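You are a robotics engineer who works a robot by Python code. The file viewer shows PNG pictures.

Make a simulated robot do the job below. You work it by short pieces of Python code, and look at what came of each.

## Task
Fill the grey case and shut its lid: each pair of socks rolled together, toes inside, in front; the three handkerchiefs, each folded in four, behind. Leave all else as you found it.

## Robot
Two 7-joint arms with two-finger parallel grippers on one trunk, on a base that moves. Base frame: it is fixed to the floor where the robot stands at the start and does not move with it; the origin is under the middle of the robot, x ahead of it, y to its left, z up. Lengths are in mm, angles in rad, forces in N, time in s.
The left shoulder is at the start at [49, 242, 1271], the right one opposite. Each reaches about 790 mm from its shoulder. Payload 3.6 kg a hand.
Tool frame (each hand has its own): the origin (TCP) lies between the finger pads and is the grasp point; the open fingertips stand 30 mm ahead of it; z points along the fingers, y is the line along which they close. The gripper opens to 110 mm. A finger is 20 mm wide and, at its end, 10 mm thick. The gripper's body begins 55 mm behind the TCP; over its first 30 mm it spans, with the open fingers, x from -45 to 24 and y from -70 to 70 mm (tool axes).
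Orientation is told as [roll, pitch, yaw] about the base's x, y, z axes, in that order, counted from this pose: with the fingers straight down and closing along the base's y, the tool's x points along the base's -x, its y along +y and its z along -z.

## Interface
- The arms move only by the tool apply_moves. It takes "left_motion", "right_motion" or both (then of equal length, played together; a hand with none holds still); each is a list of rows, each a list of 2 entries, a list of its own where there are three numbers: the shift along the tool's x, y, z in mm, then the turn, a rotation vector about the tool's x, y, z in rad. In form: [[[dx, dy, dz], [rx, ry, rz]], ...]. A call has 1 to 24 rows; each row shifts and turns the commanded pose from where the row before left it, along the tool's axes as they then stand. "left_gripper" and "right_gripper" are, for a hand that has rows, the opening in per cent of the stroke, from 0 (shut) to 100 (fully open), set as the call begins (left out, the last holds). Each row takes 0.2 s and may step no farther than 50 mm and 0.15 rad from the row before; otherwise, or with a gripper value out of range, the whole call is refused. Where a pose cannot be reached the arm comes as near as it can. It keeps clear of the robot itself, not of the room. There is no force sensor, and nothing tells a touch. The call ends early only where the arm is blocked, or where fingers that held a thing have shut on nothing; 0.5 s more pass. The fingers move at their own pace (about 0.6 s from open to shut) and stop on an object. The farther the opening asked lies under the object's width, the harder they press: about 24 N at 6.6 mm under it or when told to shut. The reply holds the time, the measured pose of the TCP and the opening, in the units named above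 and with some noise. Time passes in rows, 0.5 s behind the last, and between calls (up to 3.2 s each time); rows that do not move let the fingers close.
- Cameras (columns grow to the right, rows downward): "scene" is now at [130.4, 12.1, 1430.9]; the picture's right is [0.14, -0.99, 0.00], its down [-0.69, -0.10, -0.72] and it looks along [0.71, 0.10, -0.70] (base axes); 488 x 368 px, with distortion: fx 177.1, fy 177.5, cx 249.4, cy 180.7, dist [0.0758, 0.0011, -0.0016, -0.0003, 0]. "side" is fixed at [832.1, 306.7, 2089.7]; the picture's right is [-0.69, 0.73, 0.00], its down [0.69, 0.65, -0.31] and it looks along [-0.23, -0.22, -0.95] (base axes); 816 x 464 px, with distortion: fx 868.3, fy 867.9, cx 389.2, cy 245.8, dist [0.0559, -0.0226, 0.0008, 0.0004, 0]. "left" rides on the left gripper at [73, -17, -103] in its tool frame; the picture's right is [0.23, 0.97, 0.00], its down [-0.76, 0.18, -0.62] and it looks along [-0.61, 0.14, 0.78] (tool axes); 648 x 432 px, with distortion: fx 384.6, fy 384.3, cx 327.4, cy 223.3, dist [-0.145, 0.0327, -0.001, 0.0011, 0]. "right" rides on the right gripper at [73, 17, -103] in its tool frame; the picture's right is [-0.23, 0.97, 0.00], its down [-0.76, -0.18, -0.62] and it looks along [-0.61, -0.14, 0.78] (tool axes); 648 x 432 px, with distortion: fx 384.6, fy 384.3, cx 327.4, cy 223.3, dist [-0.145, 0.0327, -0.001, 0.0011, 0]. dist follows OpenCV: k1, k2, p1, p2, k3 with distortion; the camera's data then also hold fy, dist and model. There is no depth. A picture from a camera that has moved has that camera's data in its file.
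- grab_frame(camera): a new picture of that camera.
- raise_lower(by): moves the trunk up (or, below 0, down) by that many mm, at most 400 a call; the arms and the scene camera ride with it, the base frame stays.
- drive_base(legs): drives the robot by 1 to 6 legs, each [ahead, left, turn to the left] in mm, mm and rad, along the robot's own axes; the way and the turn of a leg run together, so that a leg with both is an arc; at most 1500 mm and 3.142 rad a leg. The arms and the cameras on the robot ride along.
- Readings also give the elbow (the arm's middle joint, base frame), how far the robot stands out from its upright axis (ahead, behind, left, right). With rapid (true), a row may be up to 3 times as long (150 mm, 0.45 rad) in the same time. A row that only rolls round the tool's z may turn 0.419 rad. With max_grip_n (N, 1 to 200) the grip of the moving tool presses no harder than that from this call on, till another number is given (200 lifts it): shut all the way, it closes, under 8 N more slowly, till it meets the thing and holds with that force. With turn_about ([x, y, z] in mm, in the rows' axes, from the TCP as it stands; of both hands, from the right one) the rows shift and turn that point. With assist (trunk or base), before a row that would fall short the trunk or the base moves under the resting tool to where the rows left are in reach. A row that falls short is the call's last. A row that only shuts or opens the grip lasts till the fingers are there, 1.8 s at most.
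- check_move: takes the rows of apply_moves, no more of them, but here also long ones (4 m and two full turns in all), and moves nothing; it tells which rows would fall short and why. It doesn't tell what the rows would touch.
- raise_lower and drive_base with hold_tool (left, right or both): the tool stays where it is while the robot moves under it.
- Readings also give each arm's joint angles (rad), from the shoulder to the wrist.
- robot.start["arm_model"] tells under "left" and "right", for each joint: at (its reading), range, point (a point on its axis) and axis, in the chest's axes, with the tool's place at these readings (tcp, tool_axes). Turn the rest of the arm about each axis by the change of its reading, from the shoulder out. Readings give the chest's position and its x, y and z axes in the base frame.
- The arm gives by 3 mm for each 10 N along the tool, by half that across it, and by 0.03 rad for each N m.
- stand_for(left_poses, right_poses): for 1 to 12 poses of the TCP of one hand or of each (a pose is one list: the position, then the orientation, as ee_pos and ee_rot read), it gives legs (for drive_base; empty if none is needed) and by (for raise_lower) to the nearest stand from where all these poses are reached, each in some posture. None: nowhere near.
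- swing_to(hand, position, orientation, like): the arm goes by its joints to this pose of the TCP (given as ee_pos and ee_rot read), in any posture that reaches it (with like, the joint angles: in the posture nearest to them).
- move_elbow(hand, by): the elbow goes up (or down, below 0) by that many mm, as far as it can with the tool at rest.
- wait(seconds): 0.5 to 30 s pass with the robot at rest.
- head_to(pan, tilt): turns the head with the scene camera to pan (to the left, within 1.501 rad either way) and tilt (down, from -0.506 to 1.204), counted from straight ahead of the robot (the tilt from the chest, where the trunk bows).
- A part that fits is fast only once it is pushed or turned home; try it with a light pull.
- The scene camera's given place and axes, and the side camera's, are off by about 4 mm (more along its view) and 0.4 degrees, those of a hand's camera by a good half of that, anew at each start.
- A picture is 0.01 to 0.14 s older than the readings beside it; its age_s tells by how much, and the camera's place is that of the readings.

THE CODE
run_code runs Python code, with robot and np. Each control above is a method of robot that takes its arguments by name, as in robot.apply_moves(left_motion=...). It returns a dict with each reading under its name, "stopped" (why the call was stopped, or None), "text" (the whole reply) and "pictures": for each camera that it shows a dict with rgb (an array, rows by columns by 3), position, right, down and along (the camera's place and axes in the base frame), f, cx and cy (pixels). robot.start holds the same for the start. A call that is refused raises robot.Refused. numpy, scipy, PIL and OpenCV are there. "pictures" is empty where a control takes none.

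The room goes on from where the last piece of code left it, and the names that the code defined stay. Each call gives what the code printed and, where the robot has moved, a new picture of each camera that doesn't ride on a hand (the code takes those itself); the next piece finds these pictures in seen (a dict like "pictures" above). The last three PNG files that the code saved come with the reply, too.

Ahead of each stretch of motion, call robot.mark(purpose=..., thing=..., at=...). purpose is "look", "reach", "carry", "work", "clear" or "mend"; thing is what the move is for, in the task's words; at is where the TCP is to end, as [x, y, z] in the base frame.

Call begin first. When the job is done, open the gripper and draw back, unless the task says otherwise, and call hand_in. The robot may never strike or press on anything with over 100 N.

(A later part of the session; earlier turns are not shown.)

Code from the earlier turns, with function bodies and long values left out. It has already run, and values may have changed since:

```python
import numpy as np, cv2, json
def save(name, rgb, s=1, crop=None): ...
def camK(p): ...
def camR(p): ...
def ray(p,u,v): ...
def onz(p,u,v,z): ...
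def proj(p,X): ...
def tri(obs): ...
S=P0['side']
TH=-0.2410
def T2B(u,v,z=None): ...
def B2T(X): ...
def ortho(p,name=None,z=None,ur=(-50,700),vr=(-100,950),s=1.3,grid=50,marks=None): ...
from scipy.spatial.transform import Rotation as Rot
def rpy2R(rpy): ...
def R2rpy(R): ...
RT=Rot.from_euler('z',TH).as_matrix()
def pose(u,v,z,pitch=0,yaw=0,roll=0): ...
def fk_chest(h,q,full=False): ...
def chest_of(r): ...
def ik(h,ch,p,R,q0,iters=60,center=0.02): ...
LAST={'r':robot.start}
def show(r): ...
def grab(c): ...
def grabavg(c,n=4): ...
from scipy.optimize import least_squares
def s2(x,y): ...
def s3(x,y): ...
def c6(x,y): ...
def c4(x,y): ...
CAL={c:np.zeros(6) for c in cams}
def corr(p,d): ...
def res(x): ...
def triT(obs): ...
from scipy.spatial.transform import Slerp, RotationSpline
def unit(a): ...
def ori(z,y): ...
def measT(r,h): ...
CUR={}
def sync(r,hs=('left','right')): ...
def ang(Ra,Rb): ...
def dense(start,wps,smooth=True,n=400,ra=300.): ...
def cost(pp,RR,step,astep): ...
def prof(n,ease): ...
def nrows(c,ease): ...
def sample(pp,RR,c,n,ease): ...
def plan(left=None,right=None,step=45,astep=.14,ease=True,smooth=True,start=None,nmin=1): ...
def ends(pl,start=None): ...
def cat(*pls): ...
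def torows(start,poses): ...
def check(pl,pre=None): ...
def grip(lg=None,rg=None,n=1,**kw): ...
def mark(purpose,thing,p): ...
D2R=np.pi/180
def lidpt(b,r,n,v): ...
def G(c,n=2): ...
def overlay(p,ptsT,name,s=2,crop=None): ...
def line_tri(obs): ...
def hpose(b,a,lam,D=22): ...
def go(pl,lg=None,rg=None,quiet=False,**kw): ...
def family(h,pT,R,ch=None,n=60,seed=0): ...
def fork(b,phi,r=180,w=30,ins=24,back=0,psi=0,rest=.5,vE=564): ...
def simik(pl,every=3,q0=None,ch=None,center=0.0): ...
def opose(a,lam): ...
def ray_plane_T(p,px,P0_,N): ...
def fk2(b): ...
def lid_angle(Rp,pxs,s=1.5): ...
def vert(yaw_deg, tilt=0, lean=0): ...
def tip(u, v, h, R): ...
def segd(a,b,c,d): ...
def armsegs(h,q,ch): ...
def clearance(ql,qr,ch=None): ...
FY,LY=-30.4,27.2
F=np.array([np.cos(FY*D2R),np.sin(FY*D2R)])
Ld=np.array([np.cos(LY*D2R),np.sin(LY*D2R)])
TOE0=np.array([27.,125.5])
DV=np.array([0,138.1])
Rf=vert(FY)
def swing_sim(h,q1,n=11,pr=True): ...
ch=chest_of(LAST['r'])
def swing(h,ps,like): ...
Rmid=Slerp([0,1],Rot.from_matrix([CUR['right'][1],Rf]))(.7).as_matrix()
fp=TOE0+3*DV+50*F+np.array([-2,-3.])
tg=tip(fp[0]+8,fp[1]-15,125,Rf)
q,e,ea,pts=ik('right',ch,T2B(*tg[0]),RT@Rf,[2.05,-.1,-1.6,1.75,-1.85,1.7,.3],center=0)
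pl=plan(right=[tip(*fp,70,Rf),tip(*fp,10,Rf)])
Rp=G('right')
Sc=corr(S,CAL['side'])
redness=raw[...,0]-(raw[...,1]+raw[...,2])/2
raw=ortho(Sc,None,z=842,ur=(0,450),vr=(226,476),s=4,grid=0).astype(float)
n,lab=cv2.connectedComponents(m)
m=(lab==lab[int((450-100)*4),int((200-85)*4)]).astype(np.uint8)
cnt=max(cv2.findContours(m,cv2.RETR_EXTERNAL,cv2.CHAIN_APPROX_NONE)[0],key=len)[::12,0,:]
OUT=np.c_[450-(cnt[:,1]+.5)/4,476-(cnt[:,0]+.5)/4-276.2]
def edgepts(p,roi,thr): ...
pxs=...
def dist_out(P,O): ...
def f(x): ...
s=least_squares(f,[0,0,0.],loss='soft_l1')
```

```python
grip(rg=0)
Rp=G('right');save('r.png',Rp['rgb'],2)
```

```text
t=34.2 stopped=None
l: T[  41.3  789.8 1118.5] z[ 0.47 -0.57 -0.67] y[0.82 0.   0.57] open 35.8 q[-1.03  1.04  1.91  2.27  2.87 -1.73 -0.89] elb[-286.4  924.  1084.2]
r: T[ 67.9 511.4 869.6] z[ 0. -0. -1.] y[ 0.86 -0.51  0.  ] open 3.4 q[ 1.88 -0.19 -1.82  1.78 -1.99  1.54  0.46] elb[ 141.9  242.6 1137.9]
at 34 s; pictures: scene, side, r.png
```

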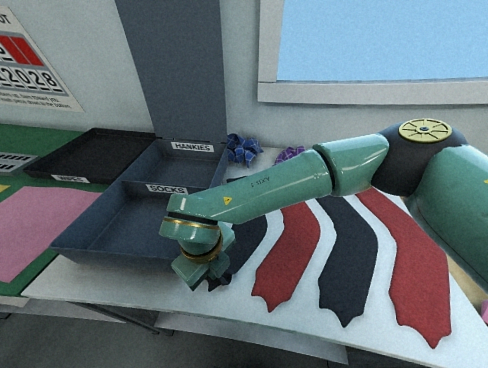

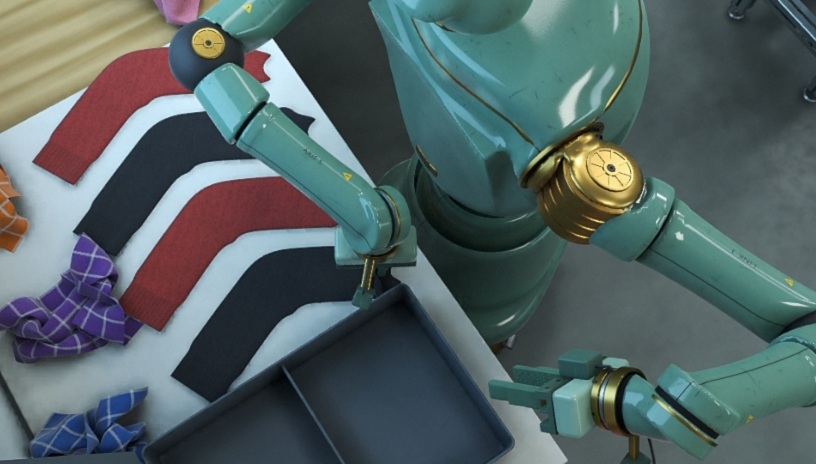

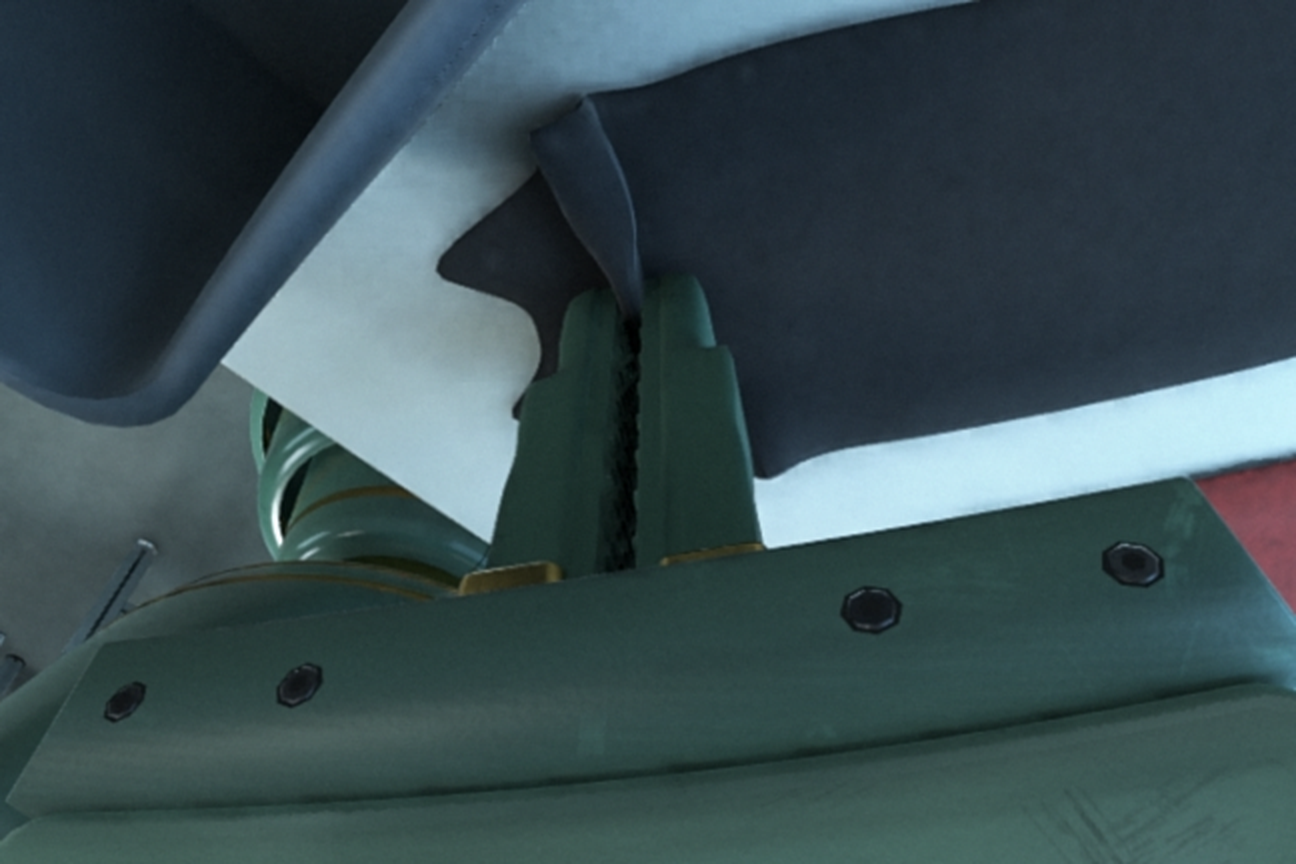

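```python
Ss=G('side',3);ortho(Ss,'o.png',z=842,ur=(200,500),vr=(150,600),s=3,grid=25)
Rl=vert(LY+180)
lp=np.array([336.,500.])
for tgt in ((320,510,1040),(300,520,1060),(260,560,1080),(230,620,1080)):
    q,e,ea,pts=ik('left',ch,T2B(*tgt),RT@Rl,[2.2,.5,-1.9,1.4,-1.7,1.8,-.7],center=0)
    print(tgt,q.round(2),np.round(swing_sim('left',q,11,tgt[0]==300)))
    q0=np.array(LAST['r']['left_joint angles']);print(' clr',min(clearance(q0+(q-q0)*t,LAST['r']['right_joint angles']) for t in np.linspace(0,1,21)))
```

```text
(320, 510, 1040) [ 2.22  0.35 -1.9   1.34 -1.71  1.82 -0.76] [ 272. 1039.  370.]
 clr 60.77419244099312
0.0 [  41.  790. 1119.] [ 0.47 -0.57 -0.67] elb [-286.  924. 1084.]
0.1 [ 111.  857. 1108.] [ 0.79 -0.43 -0.44] elb [-274.  916. 1025.]
0.2 [ 178.  912. 1092.] [ 0.96 -0.22 -0.19] elb [-240.  904.  970.]
0.3 [ 248.  927. 1089.] [ 1.   -0.06  0.06] elb [-184.  889.  928.]
0.4 [ 314.  884. 1119.] [ 0.94 -0.03  0.34] elb [-113.  870.  908.]
0.5 [ 354.  779. 1180.] [ 0.77 -0.19  0.61] elb [-37. 847. 914.]
0.6 [ 342.  627. 1240.] [ 0.43 -0.51  0.75] elb [ 33. 824. 948.]
0.7 [ 283.  473. 1241.] [-0.02 -0.84  0.54] elb [  89.  799. 1006.]
0.8 [ 230.  382. 1165.] [-0.33 -0.94 -0.06] elb [ 123.  776. 1081.]
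0.9 [ 240.  402. 1071.] [-0.29 -0.63 -0.72] elb [ 131.  756. 1164.]
1.0 [ 300.  520. 1059.] [-0. -0. -1.] elb [ 110.  739. 1248.]
(300, 520, 1060) [ 2.27  0.41 -1.89  1.43 -1.7   1.85 -0.74] [ 263. 1059.  354.]
 clr 49.235946678062845
(260, 560, 1080) [ 2.36  0.58 -1.89  1.65 -1.7   1.89 -0.71] [ 241. 1079.  316.]
 clr 38.71131114199656
(230, 620, 1080) [ 2.43  0.78 -1.93  1.81 -1.73  1.92 -0.76] [ 226. 1079.  284.]
 clr 34.939928864652245
at 34 s; pictures: o.png
```

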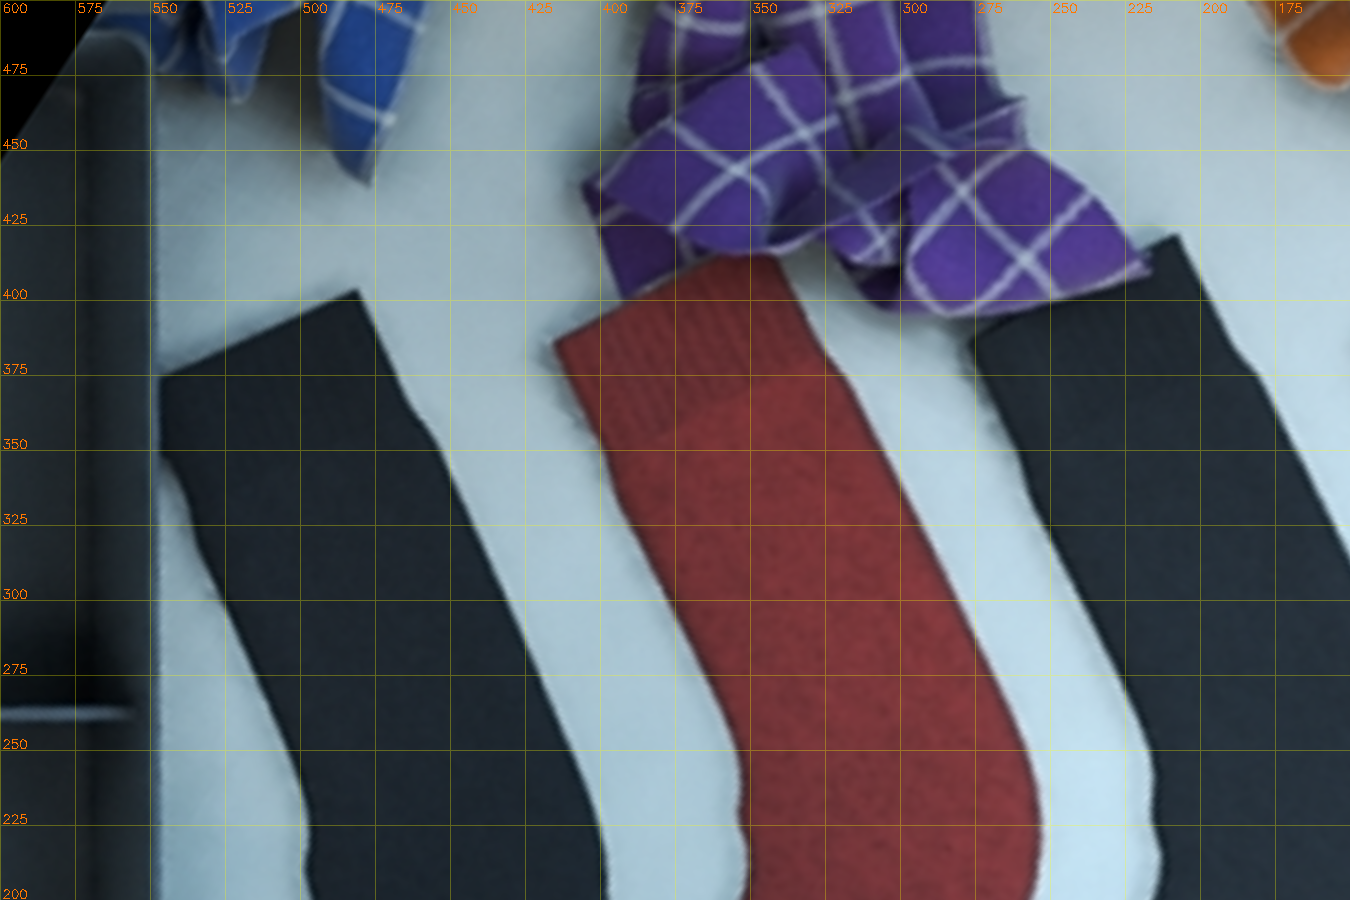

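```python
q0=np.array(LAST['r']['left_joint angles']);qr=LAST['r']['right_joint angles']
def boxd(P,lo,hi):return np.linalg.norm(np.maximum(0,np.maximum(lo-P,P-hi)),axis=-1)
def roomclr(h,q,ch=None):
    ch=ch or chest_of(LAST['r']);out=1e9
    for a,b,r in armsegs(h,q,ch)[:2]:
        P=np.array([B2T(a+(b-a)*t) for t in np.linspace(0,1,8)])
        for lo,hi in(((57,565,838),(475,833,924)),((0,0,800),(610,1500,838)),((470,565,924),(580,833,1340))):
            out=min(out,boxd(P,np.array(lo),np.array(hi)).min()-r)
    return out
res_=[]
for tgt in ((170,760,1100),(220,720,1100),(260,720,1100),(260,680,1080),(200,680,1100),(300,700,1100),(240,780,1120),(300,760,1120)):
    for a in (20,45,65):
        Rr_=Rot.from_rotvec([0,-a*D2R,0]).as_matrix()@vert(200)
        for seed in([2.2,1.0,-1.9,2,-1.7,1.4,-.7],[1.5,1.1,-1.3,2,-2.2,1.4,-.7],[2.6,.9,-2.3,2,-1.2,1.2,-.7]):
            q,e,ea,pts=ik('left',ch,T2B(*tgt),RT@Rr_,seed,center=0)
            if e>1:continue
            dv,zmin,umax=swing_sim('left',q,11,False)
            if dv<215:
                rc=min(roomclr('left',q0+(q-q0)*t) for t in np.linspace(0,1,11))
                res_.append((round(dv),tgt,a,q.round(2),round(zmin),round(umax),round(rc)))
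for x in sorted(res_,key=lambda x:x[0]):print(x)
```

```text
(180, (300, 700, 1100), 65, array([ 1.7 ,  1.27, -1.23,  2.31, -2.83,  1.43, -0.49]), 1085, 300, 126)
(190, (300, 760, 1120), 65, array([ 1.69,  1.42, -1.17,  2.22, -2.61,  1.25, -0.61]), 1111, 300, 153)
(193, (300, 760, 1120), 20, array([ 2.09,  1.06, -1.41,  1.66, -2.3 ,  2.11, -1.34]), 1118, 300, 95)
(196, (300, 700, 1100), 45, array([ 1.87,  1.15, -1.27,  2.11, -2.5 ,  1.71, -0.8 ]), 1099, 300, 112)
(201, (260, 720, 1100), 65, array([ 1.68,  1.43, -1.19,  2.43, -2.76,  1.39, -0.48]), 1088, 260, 153)
(204, (300, 760, 1120), 45, array([ 1.88,  1.27, -1.21,  2.02, -2.38,  1.65, -0.98]), 1119, 300, 136)
(207, (300, 700, 1100), 20, array([ 2.05,  0.97, -1.41,  1.76, -2.29,  2.06, -1.13]), 1099, 300, 78)
(211, (260, 680, 1080), 45, array([ 1.85,  1.19, -1.27,  2.29, -2.56,  1.76, -0.68]), 1076, 260, 120)
(213, (260, 720, 1100), 20, array([ 2.05,  1.1 , -1.37,  1.91, -2.29,  2.11, -1.14]), 1099, 260, 104)
at 34 s; pictures: none, as the robot has not moved
```

```python
Rr_=Rot.from_rotvec([0,-50*D2R,0]).as_matrix()@vert(200);tg=(np.array([310.,700,1100]),Rr_)
q,e,ea,pts=ik('left',ch,T2B(*tg[0]),RT@Rr_,[1.9,1.1,-1.3,2.1,-2.45,1.6,-.75],center=0)
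print(q.round(2),swing_sim('left',q,21,False),min(roomclr('left',q0+(q-q0)*t) for t in np.linspace(0,1,11)))
lp=np.array([337.,490.]);Rl=vert(LY+180)
mark('reach','leg of the black sock',tip(*lp,1,Rl)[0])
swing('left',tg,q)
Rl2=Rot.from_rotvec([0,-12*D2R,0]).as_matrix()@Rl
pl=plan(left=[(np.array([325,570,1030.]),Rl2),tip(*lp,90,Rl),tip(*lp,10,Rl)])
check(pl);simik(pl,2)
```

```text
[ 1.89  1.17 -1.32  2.13 -2.55  1.59 -0.71] (np.float64(193.83406919697387), np.float64(1090.3), np.float64(310.1)) 113.93099131384042
t=40.6 stopped=None
l: T[ 310.3  700.4 1100.3] z[ 0.77  0.   -0.64] y[-0.6  -0.34 -0.72] open 35.8 q[ 1.84  1.16 -1.28  2.13 -2.57  1.62 -0.73] elb[  -8.5  916.  1137.1]
r: T[ 68.1 511.5 869.6] z[ 0. -0. -1.] y[ 0.86 -0.51  0.  ] open 3.4 q[ 1.87 -0.19 -1.82  1.77 -1.99  1.54  0.45] elb[ 140.4  243.3 1138. ]
  dev [0.3 0.4 0.3] 0.003
check: every row is in reach
l 0 [ 311.  685. 1096.] [ 1.87  1.1  -1.29  2.08 -2.54  1.7  -0.75] err 0.0 0.0 elb [  10.  904. 1142.]
l 2 [ 317.  633. 1070.] [ 1.92  0.87 -1.36  1.89 -2.46  1.92 -0.77] err 0.0 0.0 elb [  64.  859. 1155.]
l 4 [ 324.  577. 1034.] [ 1.9   0.64 -1.42  1.64 -2.35  2.04 -0.79] err 0.0 0.0 elb [ 109.  802. 1155.]
l 6 [335. 505. 986.] [ 1.83  0.38 -1.46  1.37 -2.31  2.05 -0.8 ] err 0.0 0.0 elb [ 142.  729. 1136.]
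l 8 [337. 490. 900.] [ 1.67  0.31 -1.48  1.27 -2.33  1.95 -0.78] err 0.0 0.0 elb [ 146.  708. 1087.]
l 9 [337. 490. 878.] [ 1.62  0.31 -1.48  1.26 -2.34  1.9  -0.76] err 0.0 0.0 elb [ 145.  707. 1074.]
at 41 s; pictures: scene, side
```

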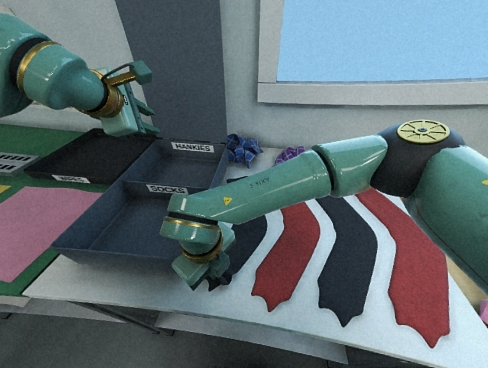

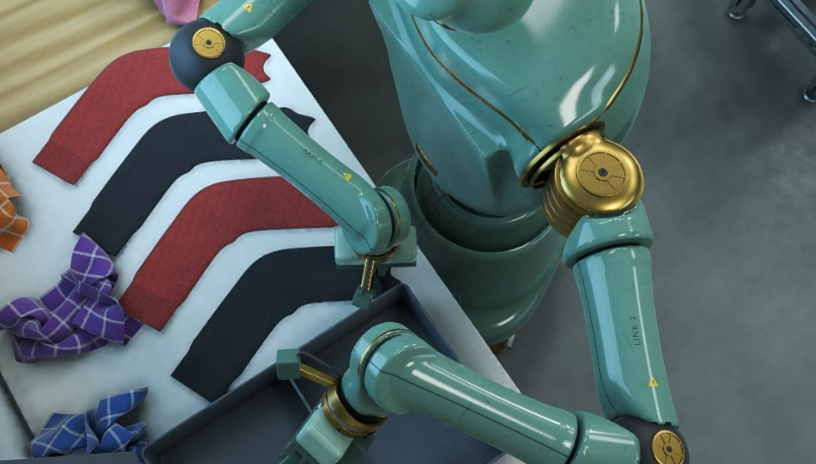

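```python
Rl=vert(24+180)
pl=plan(left=[(np.array([325,570,1030.]),Rl2),tip(*lp,90,Rl),tip(*lp,14,Rl)]);pl['left']+=[tip(*lp,6,Rl)]
go(pl,lg=44)
Lp=G('left');save('l.png',Lp['rgb'],2)
```

```text
t=43.2 stopped=None
l: T[336.8 489.6 880.8] z[ 0.01 -0.   -1.  ] y[-0.91 -0.41 -0.01] open 43.6 q[ 1.65  0.32 -1.51  1.27 -2.3   1.87 -0.79] elb[ 145.4  708.8 1080. ]
r: T[ 67.3 511.5 869.5] z[ 0. -0. -1.] y[ 0.86 -0.51  0.  ] open 3.4 q[ 1.87 -0.19 -1.82  1.77 -1.99  1.54  0.45] elb[ 140.4  243.3 1138. ]
  dev left [-0.2 -0.4  6.8] 0.013
at 43 s; pictures: scene, side, l.png
```

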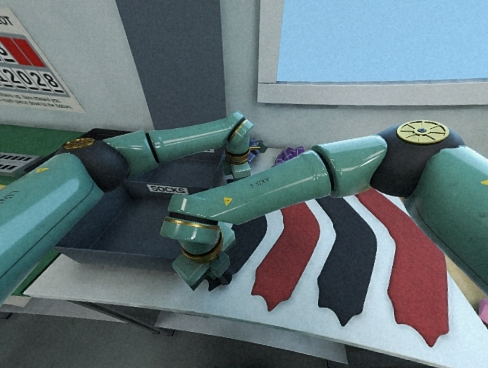

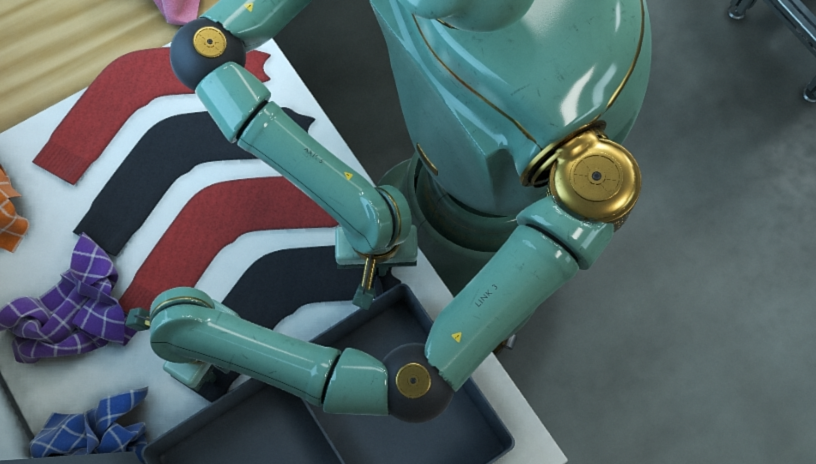

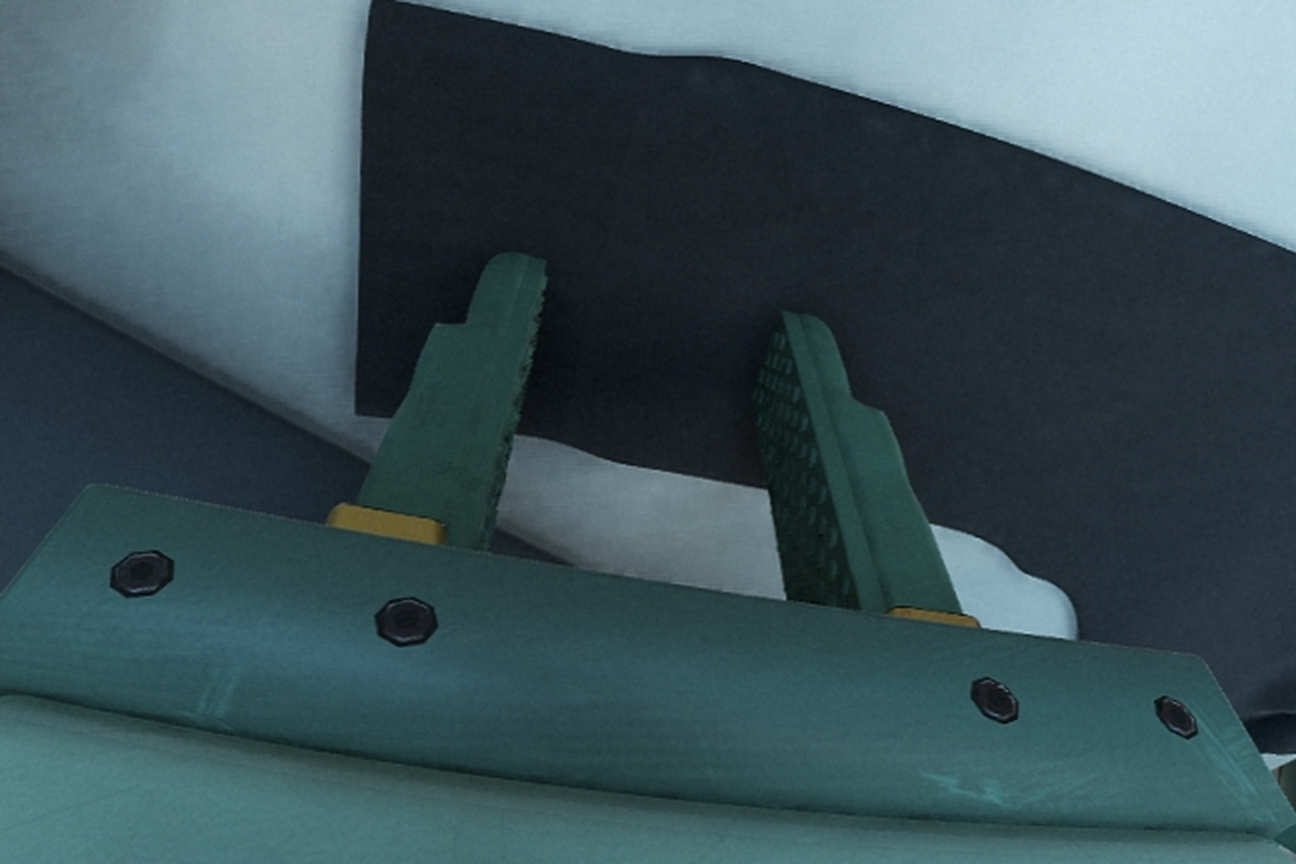

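```python
Lraw=grabavg('left',3)
for nm,pp in(('raw',Lraw),('cal',corr(Lraw,CAL['left']))):
    for z in (838,842,846,850,854):
        a=ray_plane_T(pp,s2(371,-1),[0,0,z],np.array([0,0,1.]));b=ray_plane_T(pp,s2(355,414),[0,0,z],np.array([0,0,1.]))
        print(nm,z,a.round(1),b.round(1),np.linalg.norm(a-b).round(1))
pm,Rm=measT(LAST['r'],'left')
overlay(Lraw,[pm+Rm@np.array([x,y,30]) for x in(-10,10) for y in(-22,22)],'l.png',3,(150,80,480,280))
print(LAST['r']['chest position'],LAST['r']['robot x, y, heading'],LAST['r']['text'])
```

```text
raw 838 [412.4 472.1 838. ] [376.5 556.6 838. ] 91.8
raw 842 [411.5 470.9 842. ] [376.6 553.1 842. ] 89.3
raw 846 [410.6 469.8 846. ] [376.7 549.6 846. ] 86.8
raw 850 [409.8 468.6 850. ] [376.8 546.1 850. ] 84.3
raw 854 [408.9 467.4 854. ] [376.9 542.7 854. ] 81.7
cal 838 [410.4 469.3 838. ] [376.1 549.6 838. ] 87.3
cal 842 [409.5 468.2 842. ] [376.2 546.2 842. ] 84.8
cal 846 [408.7 467.  846. ] [376.4 542.7 846. ] 82.3
cal 850 [407.8 465.9 850. ] [376.5 539.2 850. ] 79.8
cal 854 [406.9 464.7 854. ] [376.6 535.8 854. ] 77.3
[300.3, -12.4, 1123.9] [227.7, 5.8, -0.247] time_s: 43.2
left_ee_pos: [823.4, -47.5, 880.8]
left_ee_rot: [-0.01, 0.009, 1.748]
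left_opening: 43.6
left_joint angles: [1.646, 0.316, -1.51, 1.267, -2.302, 1.869, -0.792]
left_elbow: [689.9, 211.0, 1080.0]
right_ee_pos: [566.9, 38.1, 869.5]
right_ee_rot: [0.002, 0.0, -2.346]
right_opening: 3.4
right_joint angles: [1.868, -0.19, -1.824, 1.77, -1.991, 1.538, 0.452]
right_elbow: [573.9, -239.8, 1138.0]
left joints allow a turn about the tool's z of: [2.269, -4.014]
trunk travel left (down, up): [-235.0, 528.0]
robot x, y, heading: [227.7, 5.8, -0.247]
stands out: [660.0, 310.0, 380.0, 300.0]
chest position: [300.3, -12.4, 1123.9]
chest axes: [[0.9486, -0.2376, -0.2089], [0.2429, 0.97, 0.0001], [0.2026, -0.0508, 0.9779]]
head pan, tilt: [0.145, 0.771]
at 43 s; pictures: l.png
```

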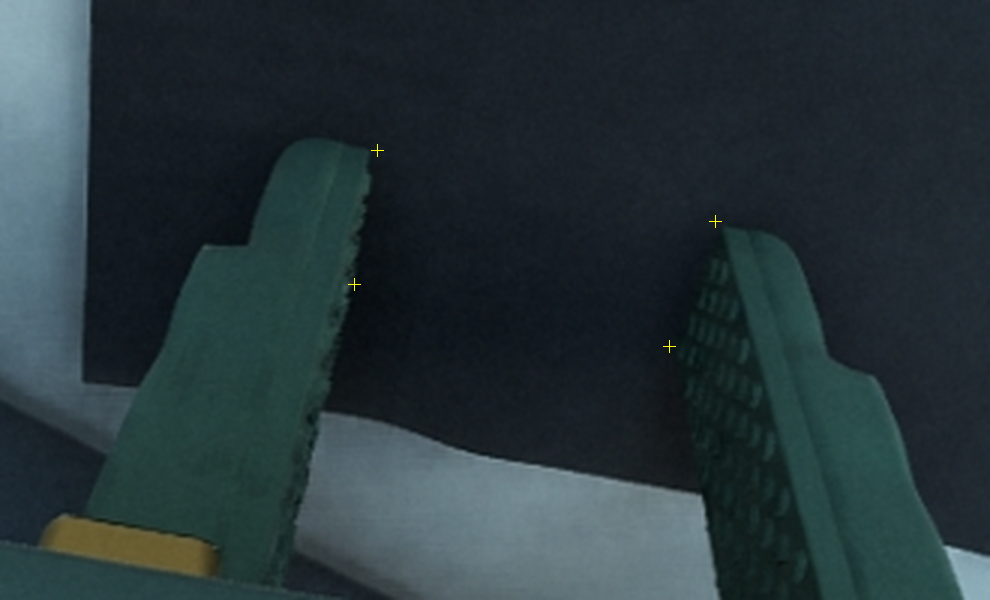

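```python
CAL['left']=np.zeros(6);CAL['right']=np.zeros(6)
l24=np.array([np.cos(24*D2R),np.sin(24*D2R)])
lp2=lp-19*l24
go({'left':[tip(*(lp-10*l24),11.5,Rl),tip(*lp2,12,Rl)]},lg=0)
Lp=G('left');save('l.png',Lp['rgb'],1.5)
pl=plan(left=[tip(lp2[0],lp2[1]-15,70,Rl),tip(lp2[0],lp2[1]-60,125,Rl)],right=[tip(fp[0],fp[1]-15,60,Rf),tip(fp[0],fp[1]-55,115,Rf)],step=35)
if 'every row' in check(pl) and LAST['r']['left_opening']>1:
    mark('carry','black sock',tip(lp2[0],lp2[1]-276,12,Rl)[0]);go(pl)
    Lp=G('left');save('l2.png',Lp['rgb'],1.5);Rp=G('right');save('r.png',Rp['rgb'],1.5)
```

```text
t=44.4 stopped=None
l: T[319.5 482.1 881.2] z[ 0. -0. -1.] y[-0.91 -0.41 -0.  ] open 4.8 q[ 1.65  0.33 -1.51  1.36 -2.31  1.89 -0.73] elb[ 144.3  713.7 1079.2]
r: T[ 68.  511.5 869.5] z[ 0. -0. -1.] y[ 0.86 -0.51  0.  ] open 3.4 q[ 1.87 -0.19 -1.82  1.77 -1.99  1.54  0.45] elb[ 140.4  243.3 1138. ]
check: every row is in reach
t=46.0 stopped=None
l: T[319.8 422.  992.8] z[-0.    0.01 -1.  ] y[-0.91 -0.41 -0.  ] open 4.4 q[ 1.88  0.15 -1.49  1.2  -2.23  2.09 -0.8 ] elb[ 154.4  656.2 1148. ]
r: T[ 68.3 456.3 982.9] z[-0. -0. -1.] y[ 0.86 -0.51  0.  ] open 3.4 q[ 2.09  0.02 -1.62  1.98 -1.82  1.7   0.37] elb[ 139.1  177.9 1210.2]
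at 46 s; pictures: scene, side, l.png, l2.png, r.png
```

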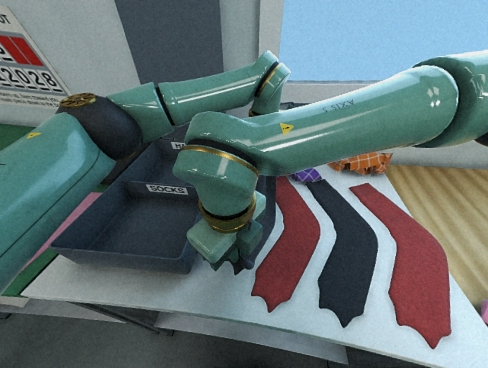

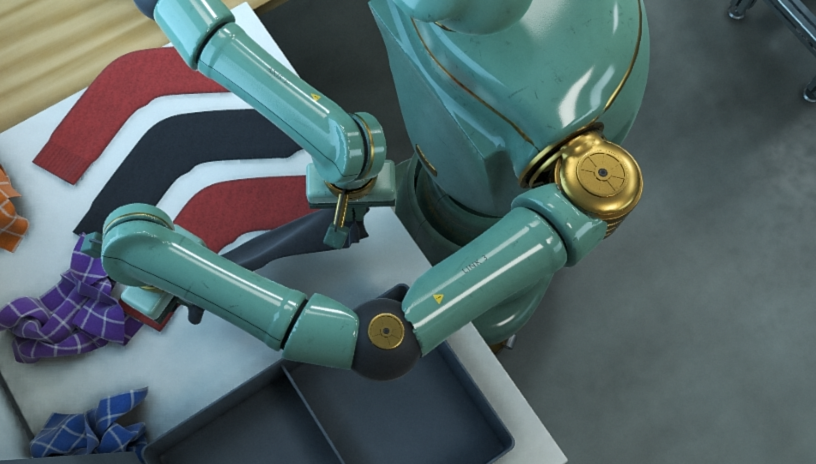

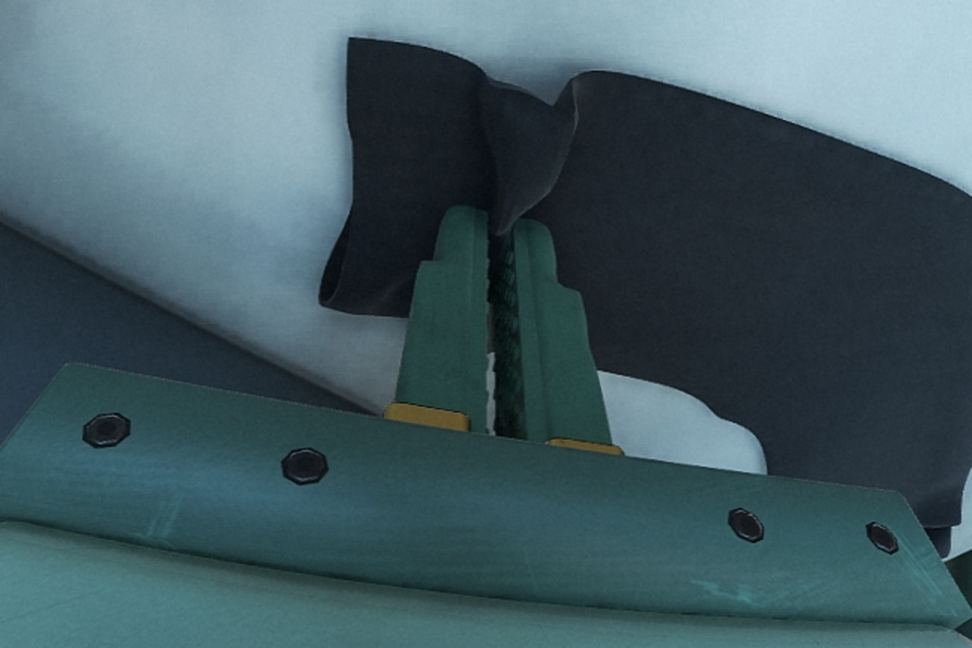

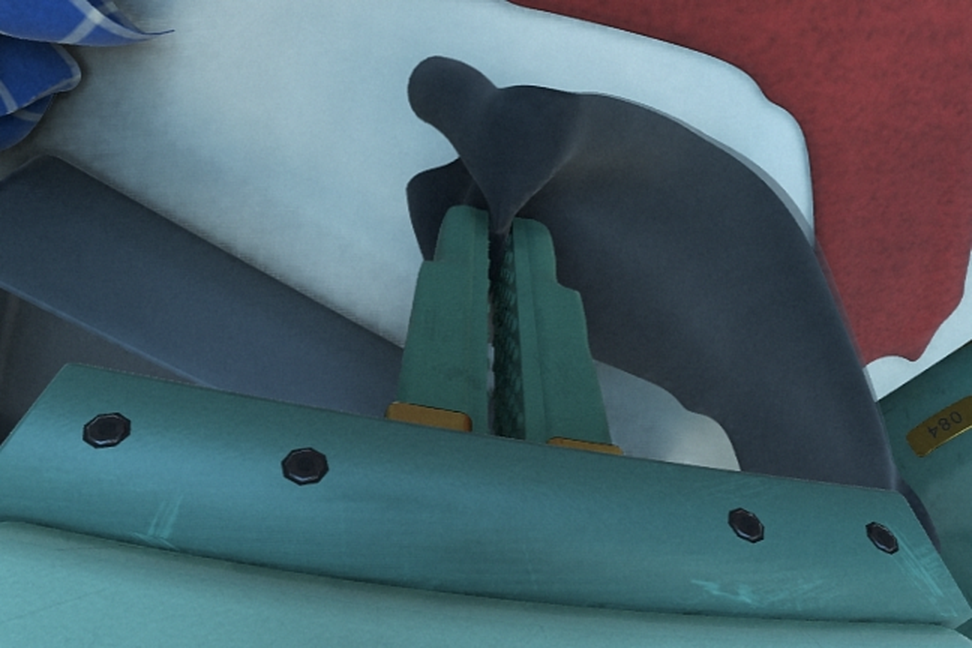

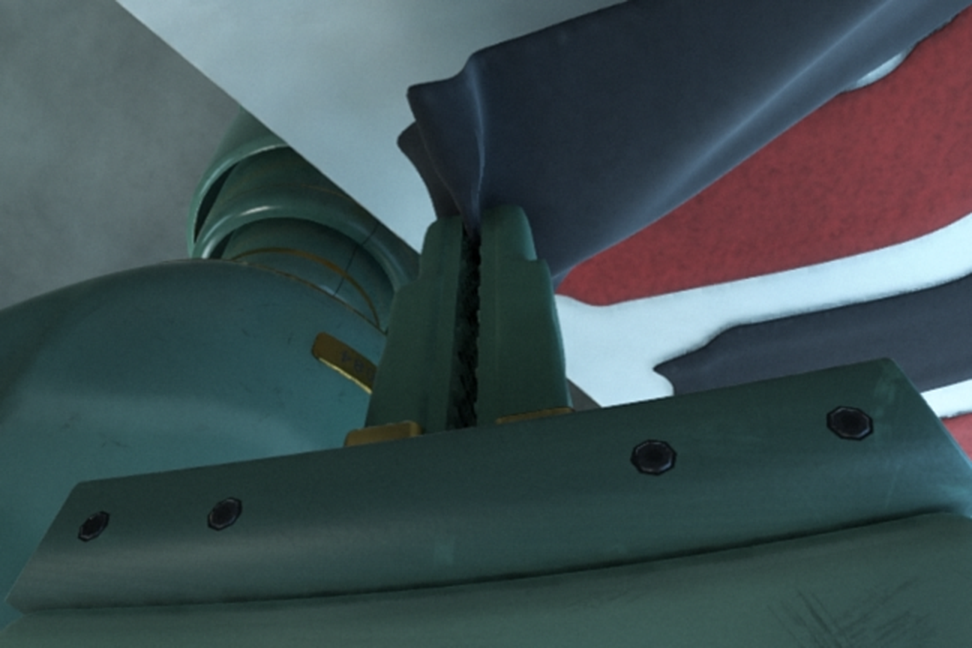

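```python
def baseT(r=None):
    r=r or LAST['r'];x,y,th=r['robot x, y, heading'];return np.r_[B2T([x,y]),th-TH]
def drive_to(u,v,th,**kw):
    b=baseT();d=np.array([u,v])-b[:2];dth=th-b[2];a=-(b[2]+dth/2)
    loc=np.array([[np.cos(a),-np.sin(a)],[np.sin(a),np.cos(a)]])@d/np.sinc(dth/2/np.pi)
    r=robot.drive_base(legs=[[float(loc[0]),float(loc[1]),float(dth)]],**kw);LAST['r']=r;sync(r);show(r);print('base',baseT(r).round(3))
    extra=[l for l in r['text'].split('\n') if l.strip() and 'joints allow a turn' not in l and not l.startswith(('time_s','left_ee','right_ee','left_op','right_op','left_j','right_j','left_el','right_el','trunk travel','robot x','stands out','chest ','head pan'))]
    if extra:print('>>',extra)
    return r
drive_to(-238,298,-0.11)
Lp=G('left');save('l2.png',Lp['rgb'],1.5);Rp=G('right');save('r.png',Rp['rgb'],1.5)
```

```text
t=48.0 stopped=None
l: T[335.5 260.5 992.4] z[-0.  0. -1.] y[-0.95 -0.31 -0.  ] open 4.4 q[ 1.87  0.15 -1.49  1.2  -2.23  2.09 -0.8 ] elb[ 195.1  511.9 1148. ]
r: T[ 88.9 320.4 983.1] z[-0. -0. -1.] y[ 0.8 -0.6  0. ] open 3.4 q[ 2.09  0.02 -1.62  1.97 -1.82  1.7   0.37] elb[ 130.4   37.6 1210.9]
base [-2.385e+02  2.993e+02 -1.150e-01]
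at 49 s; pictures: scene, side, l2.png, r.png
```

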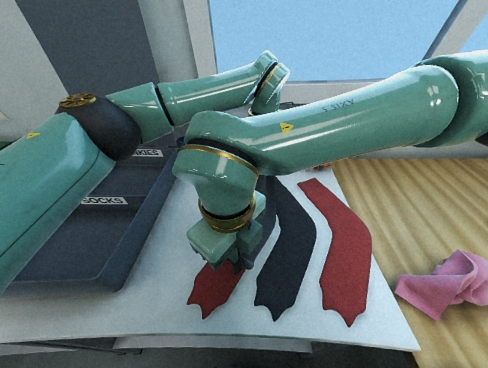

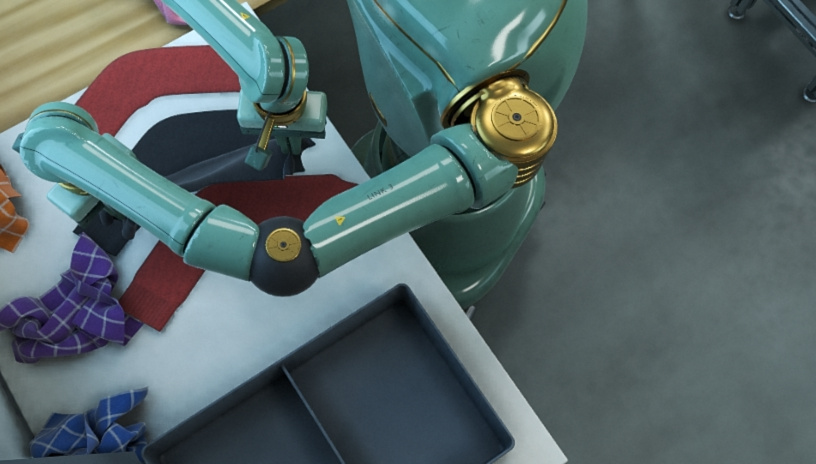

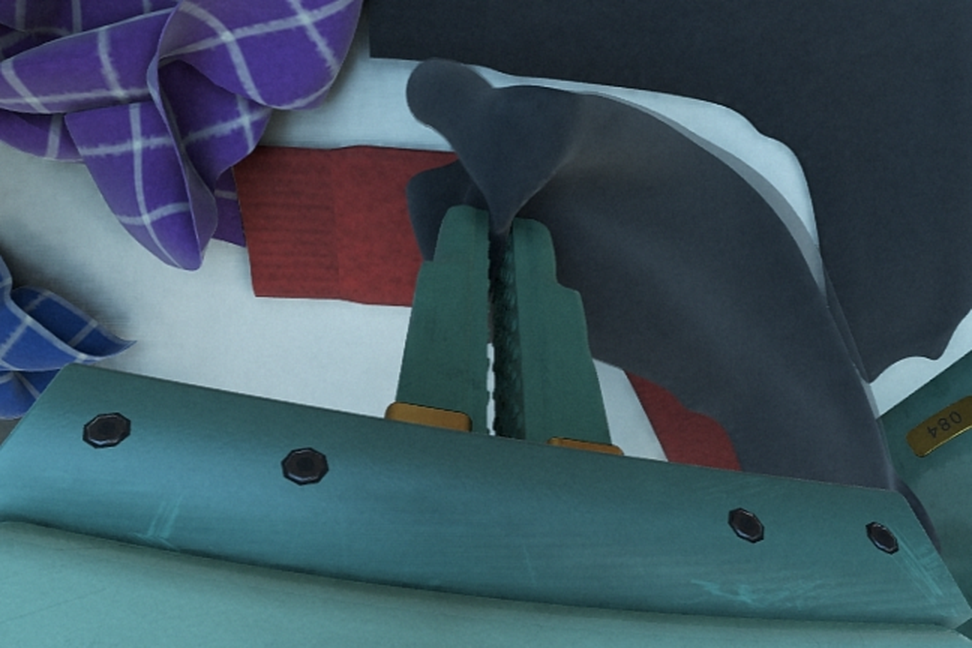

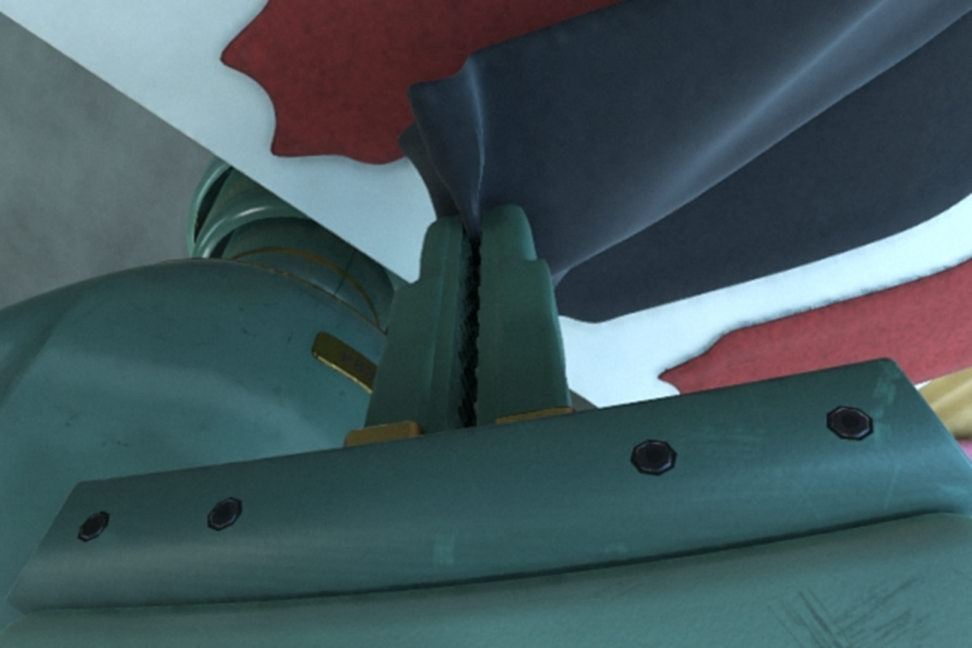

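```python
def cam_offset(p,pxs,pts,s=1.5,dz=None):
    def f(x):
        q=dict(p);d=RT@np.array([x[0],x[1],x[2] if dz is None else dz]);q['position']=np.array(p['position'])+d
        return (proj(q,[T2B(*X) for X in pts])-(np.array(pxs)/s-.5)).ravel()
    r=least_squares(f,[0,0,0.]);return r.x.round(1),r.fun.round(1)
print('left',cam_offset(Lp,[(254,296),(369,57),(873,383),(938,357)],[(384.4,416.1,845),(384.4,279.5,845),(38,283.8,842),(15.4,243.7,841)][:4]))
print('left',cam_offset(Lp,[(254,296),(369,57)],[(384.4,416.1,845),(384.4,279.5,845)]))
print('right',cam_offset(Rp,[(221,60),(272,155),(662,379)],[(38.3,421.5,842),(15,382.4,841),(38.5,145.4,842)]))
tR=fp+20*F-2*DV;tL=lp2+np.array([16,2.])-2*DV;print(tR,tL)
Rl=vert(LY+180)
pl=plan(left=[tip(tL[0],tL[1]-28,95,Rl),tip(tL[0],tL[1]-22,60,Rl),tip(tL[0]-2,tL[1]-4,30,Rl),tip(*tL,19,Rl)],
        right=[tip(tR[0],tR[1]-28,85,Rf),tip(tR[0],tR[1]-22,50,Rf),tip(tR[0]+2,tR[1]-4,20,Rf),tip(*tR,8,Rf)],step=28)
check(pl);simik(pl,3)
```

```text
left (array([-7.6,  9.2, -2.8]), array([ 3.7,  0.5, -4.6,  2.9,  0.1, -1.5,  3.3, -3.4]))
left (array([-7.1, 14. , -9.5]), array([ 3.5,  1.4, -2.6, -1.2]))
right (array([ 2.9, -3.4, -1.6]), array([-1.2, -0.5,  1.6,  0.4, -0.4,  0. ]))
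[ 85.37595684 225.17763651] [335.6426363  208.07200378]
check: every row is in reach
l 0 [336. 248. 992.] [ 1.87  0.11 -1.49  1.15 -2.24  2.08 -0.79] err 0.0 0.0 elb [ 194.  498. 1147.]
l 3 [336. 187. 975.] [ 1.84 -0.11 -1.49  0.88 -2.26  2.05 -0.72] err 0.0 0.0 elb [ 181.  430. 1138.]
l 6 [335. 193. 915.] [ 1.72 -0.08 -1.49  0.94 -2.31  1.95 -0.61] err 0.0 0.0 elb [ 184.  440. 1100.]
l 8 [336. 208. 887.] [ 1.66 -0.03 -1.5   1.   -2.33  1.91 -0.58] err 0.0 0.0 elb [ 187.  457. 1082.]
r 0 [ 88. 304. 983.] [ 2.09  0.07 -1.62  2.02 -1.82  1.7   0.36] err 0.0 0.0 elb [ 129.   20. 1210.]
r 3 [ 86. 225. 974.] [ 2.09  0.34 -1.67  2.24 -1.84  1.67  0.26] err 0.0 0.0 elb [ 112.  -60. 1207.]
r 6 [ 86. 206. 911.] [ 1.99  0.38 -1.81  2.29 -2.01  1.58  0.28] err 0.0 0.0 elb [ 116.  -73. 1170.]
r 8 [ 85. 225. 876.] [ 1.91  0.29 -1.87  2.24 -2.09  1.54  0.34] err 0.0 0.0 elb [ 128.  -50. 1147.]
at 49 s; pictures: scene, side
```

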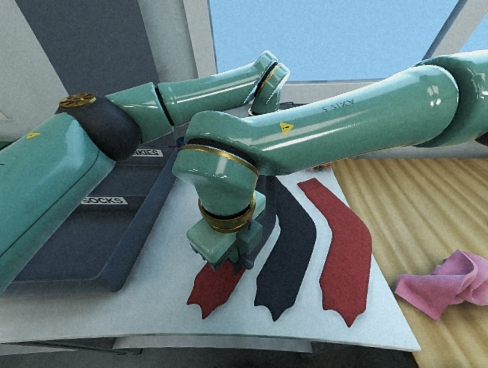

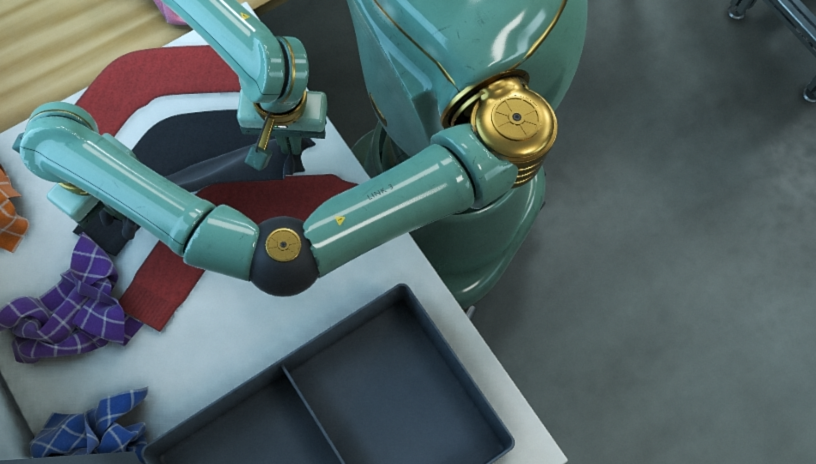

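```python
go(pl)
Lp=G('left');save('l2.png',Lp['rgb'],1.5);Rp=G('right');save('r.png',Rp['rgb'],1.5)
```

```text
t=51.4 stopped=None
l: T[334.7 208.7 888.1] z[ 0. -0. -1.] y[-0.89 -0.46 -0.  ] open 4.4 q[ 1.68 -0.02 -1.52  1.01 -2.29  1.88 -0.56] elb[ 187.2  459.8 1086. ]
r: T[ 85.5 226.2 876. ] z[-0.  0. -1.] y[ 0.86 -0.5  -0.  ] open 3.4 q[ 1.91  0.3  -1.87  2.24 -2.09  1.54  0.34] elb[ 127.7  -48.4 1147.1]
at 51 s; pictures: scene, side, l2.png, r.png
```

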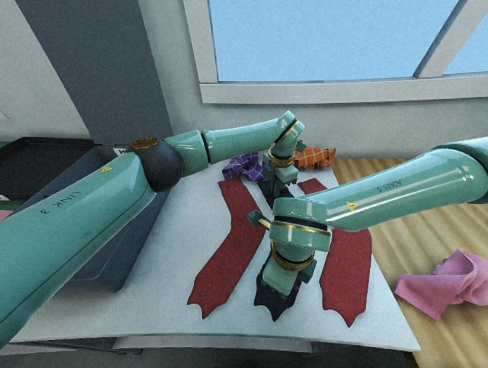

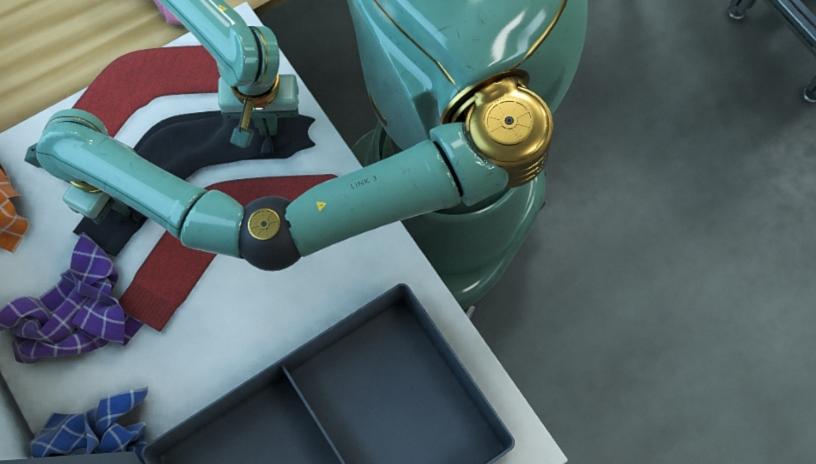

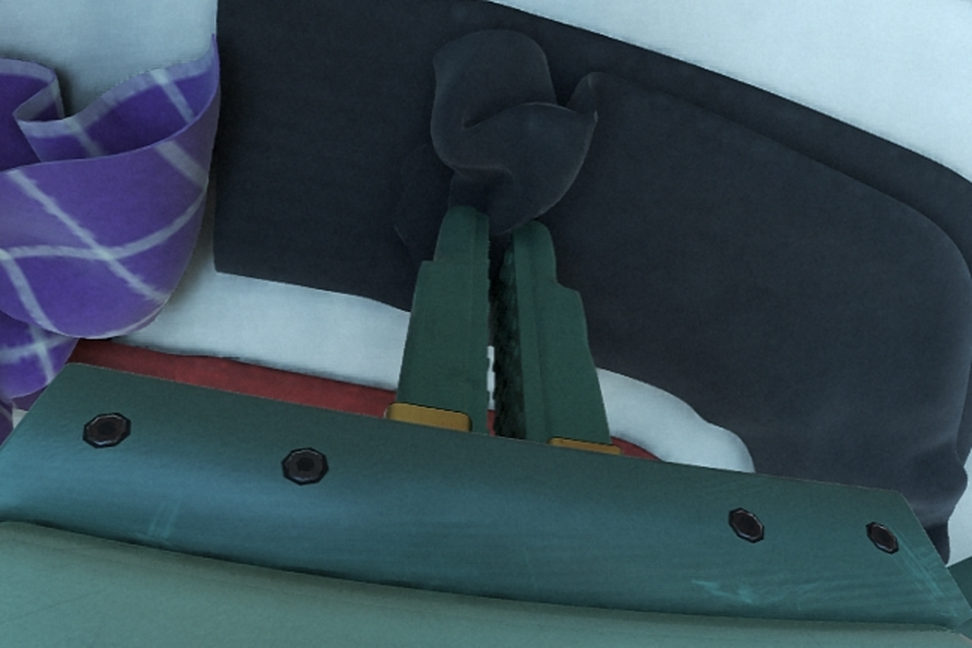

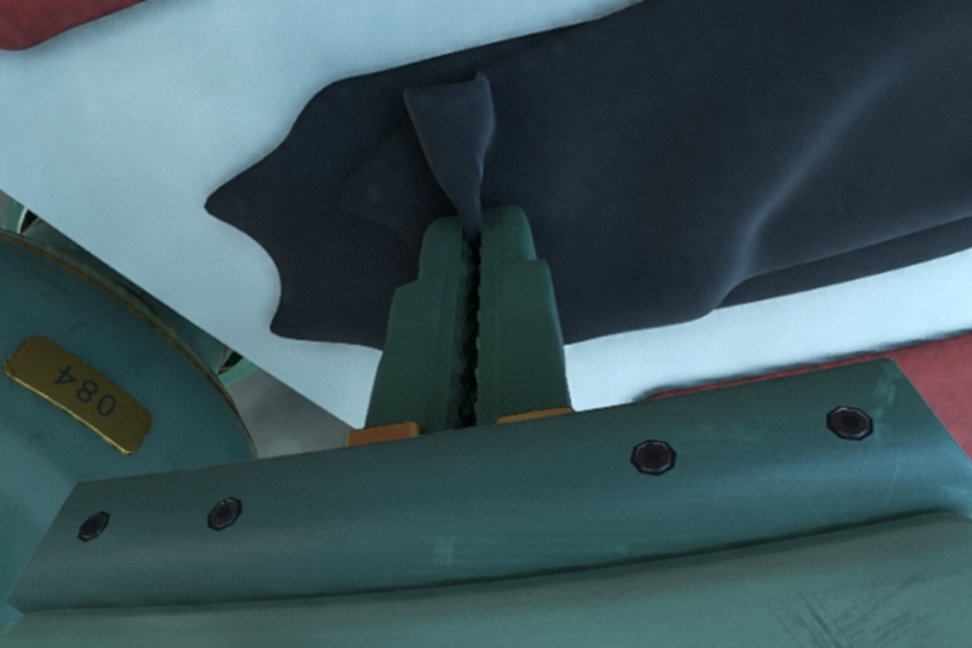

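```python
mark('work','black socks',tip(*(tL+22*Ld),17,Rl)[0])
pl={'left':[tip(*(tL+10*Ld),17.5,Rl),tip(*(tL+22*Ld),17.5,Rl),tip(*(tL+24*Ld),17.5,Rl)],
    'right':[tip(*(tR-9*F),6,Rf),tip(*(tR-20*F),6,Rf),tip(*(tR-21*F),6,Rf)]}
go(pl,lg=50,rg=44)
mark('clear','black socks',(160,590,1030))
pl=plan(left=[tip(*(tL+24*Ld),75,Rl),(np.array([280,380,1010.]),Rl),(np.array([160,590,1030.]),vert(190))],right=[tip(*(tR-25*F),50,Rf),tip(*(tR-45*F),75,Rf)])
if 'every row' in check(pl):go(pl)
Ss=G('side',3);ortho(Ss,'o.png',z=846,ur=(0,450),vr=(50,450),s=2.4,grid=50,marks=list(OUT+DV)[::3])
Rp=G('right');save('r.png',Rp['rgb'],1.5)
```

```text
t=52.4 stopped=None
l: T[356.9 219.4 885.7] z[ 0. -0. -1.] y[-0.89 -0.46  0.  ] open 49.9 q[ 1.68 -0.04 -1.53  0.89 -2.27  1.87 -0.65] elb[ 186.5  454.3 1087.9]
r: T[ 67.1 237.4 873.6] z[ 0.  0. -1.] y[ 0.86 -0.5   0.  ] open 43.4 q[ 1.89  0.25 -1.86  2.27 -2.12  1.55  0.42] elb[ 132.5  -33.9 1141.8]
check: every row is in reach
t=55.3 stopped=None
l: T[ 158.6  591.1 1030.3] z[ 0. -0. -1.] y[-0.99 -0.17  0.  ] open 49.8 q[ 2.03  1.39 -1.44  2.3  -2.11  2.28 -1.17] elb[  -3.1  819.6 1141.9]
r: T[ 46.1 249.2 943.4] z[-0.  0. -1.] y[ 0.86 -0.5  -0.  ] open 43.3 q[ 2.01  0.22 -1.67  2.32 -1.94  1.66  0.43] elb[ 128.8  -23.3 1184.2]
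at 55 s; pictures: scene, side, o.png, r.png
```

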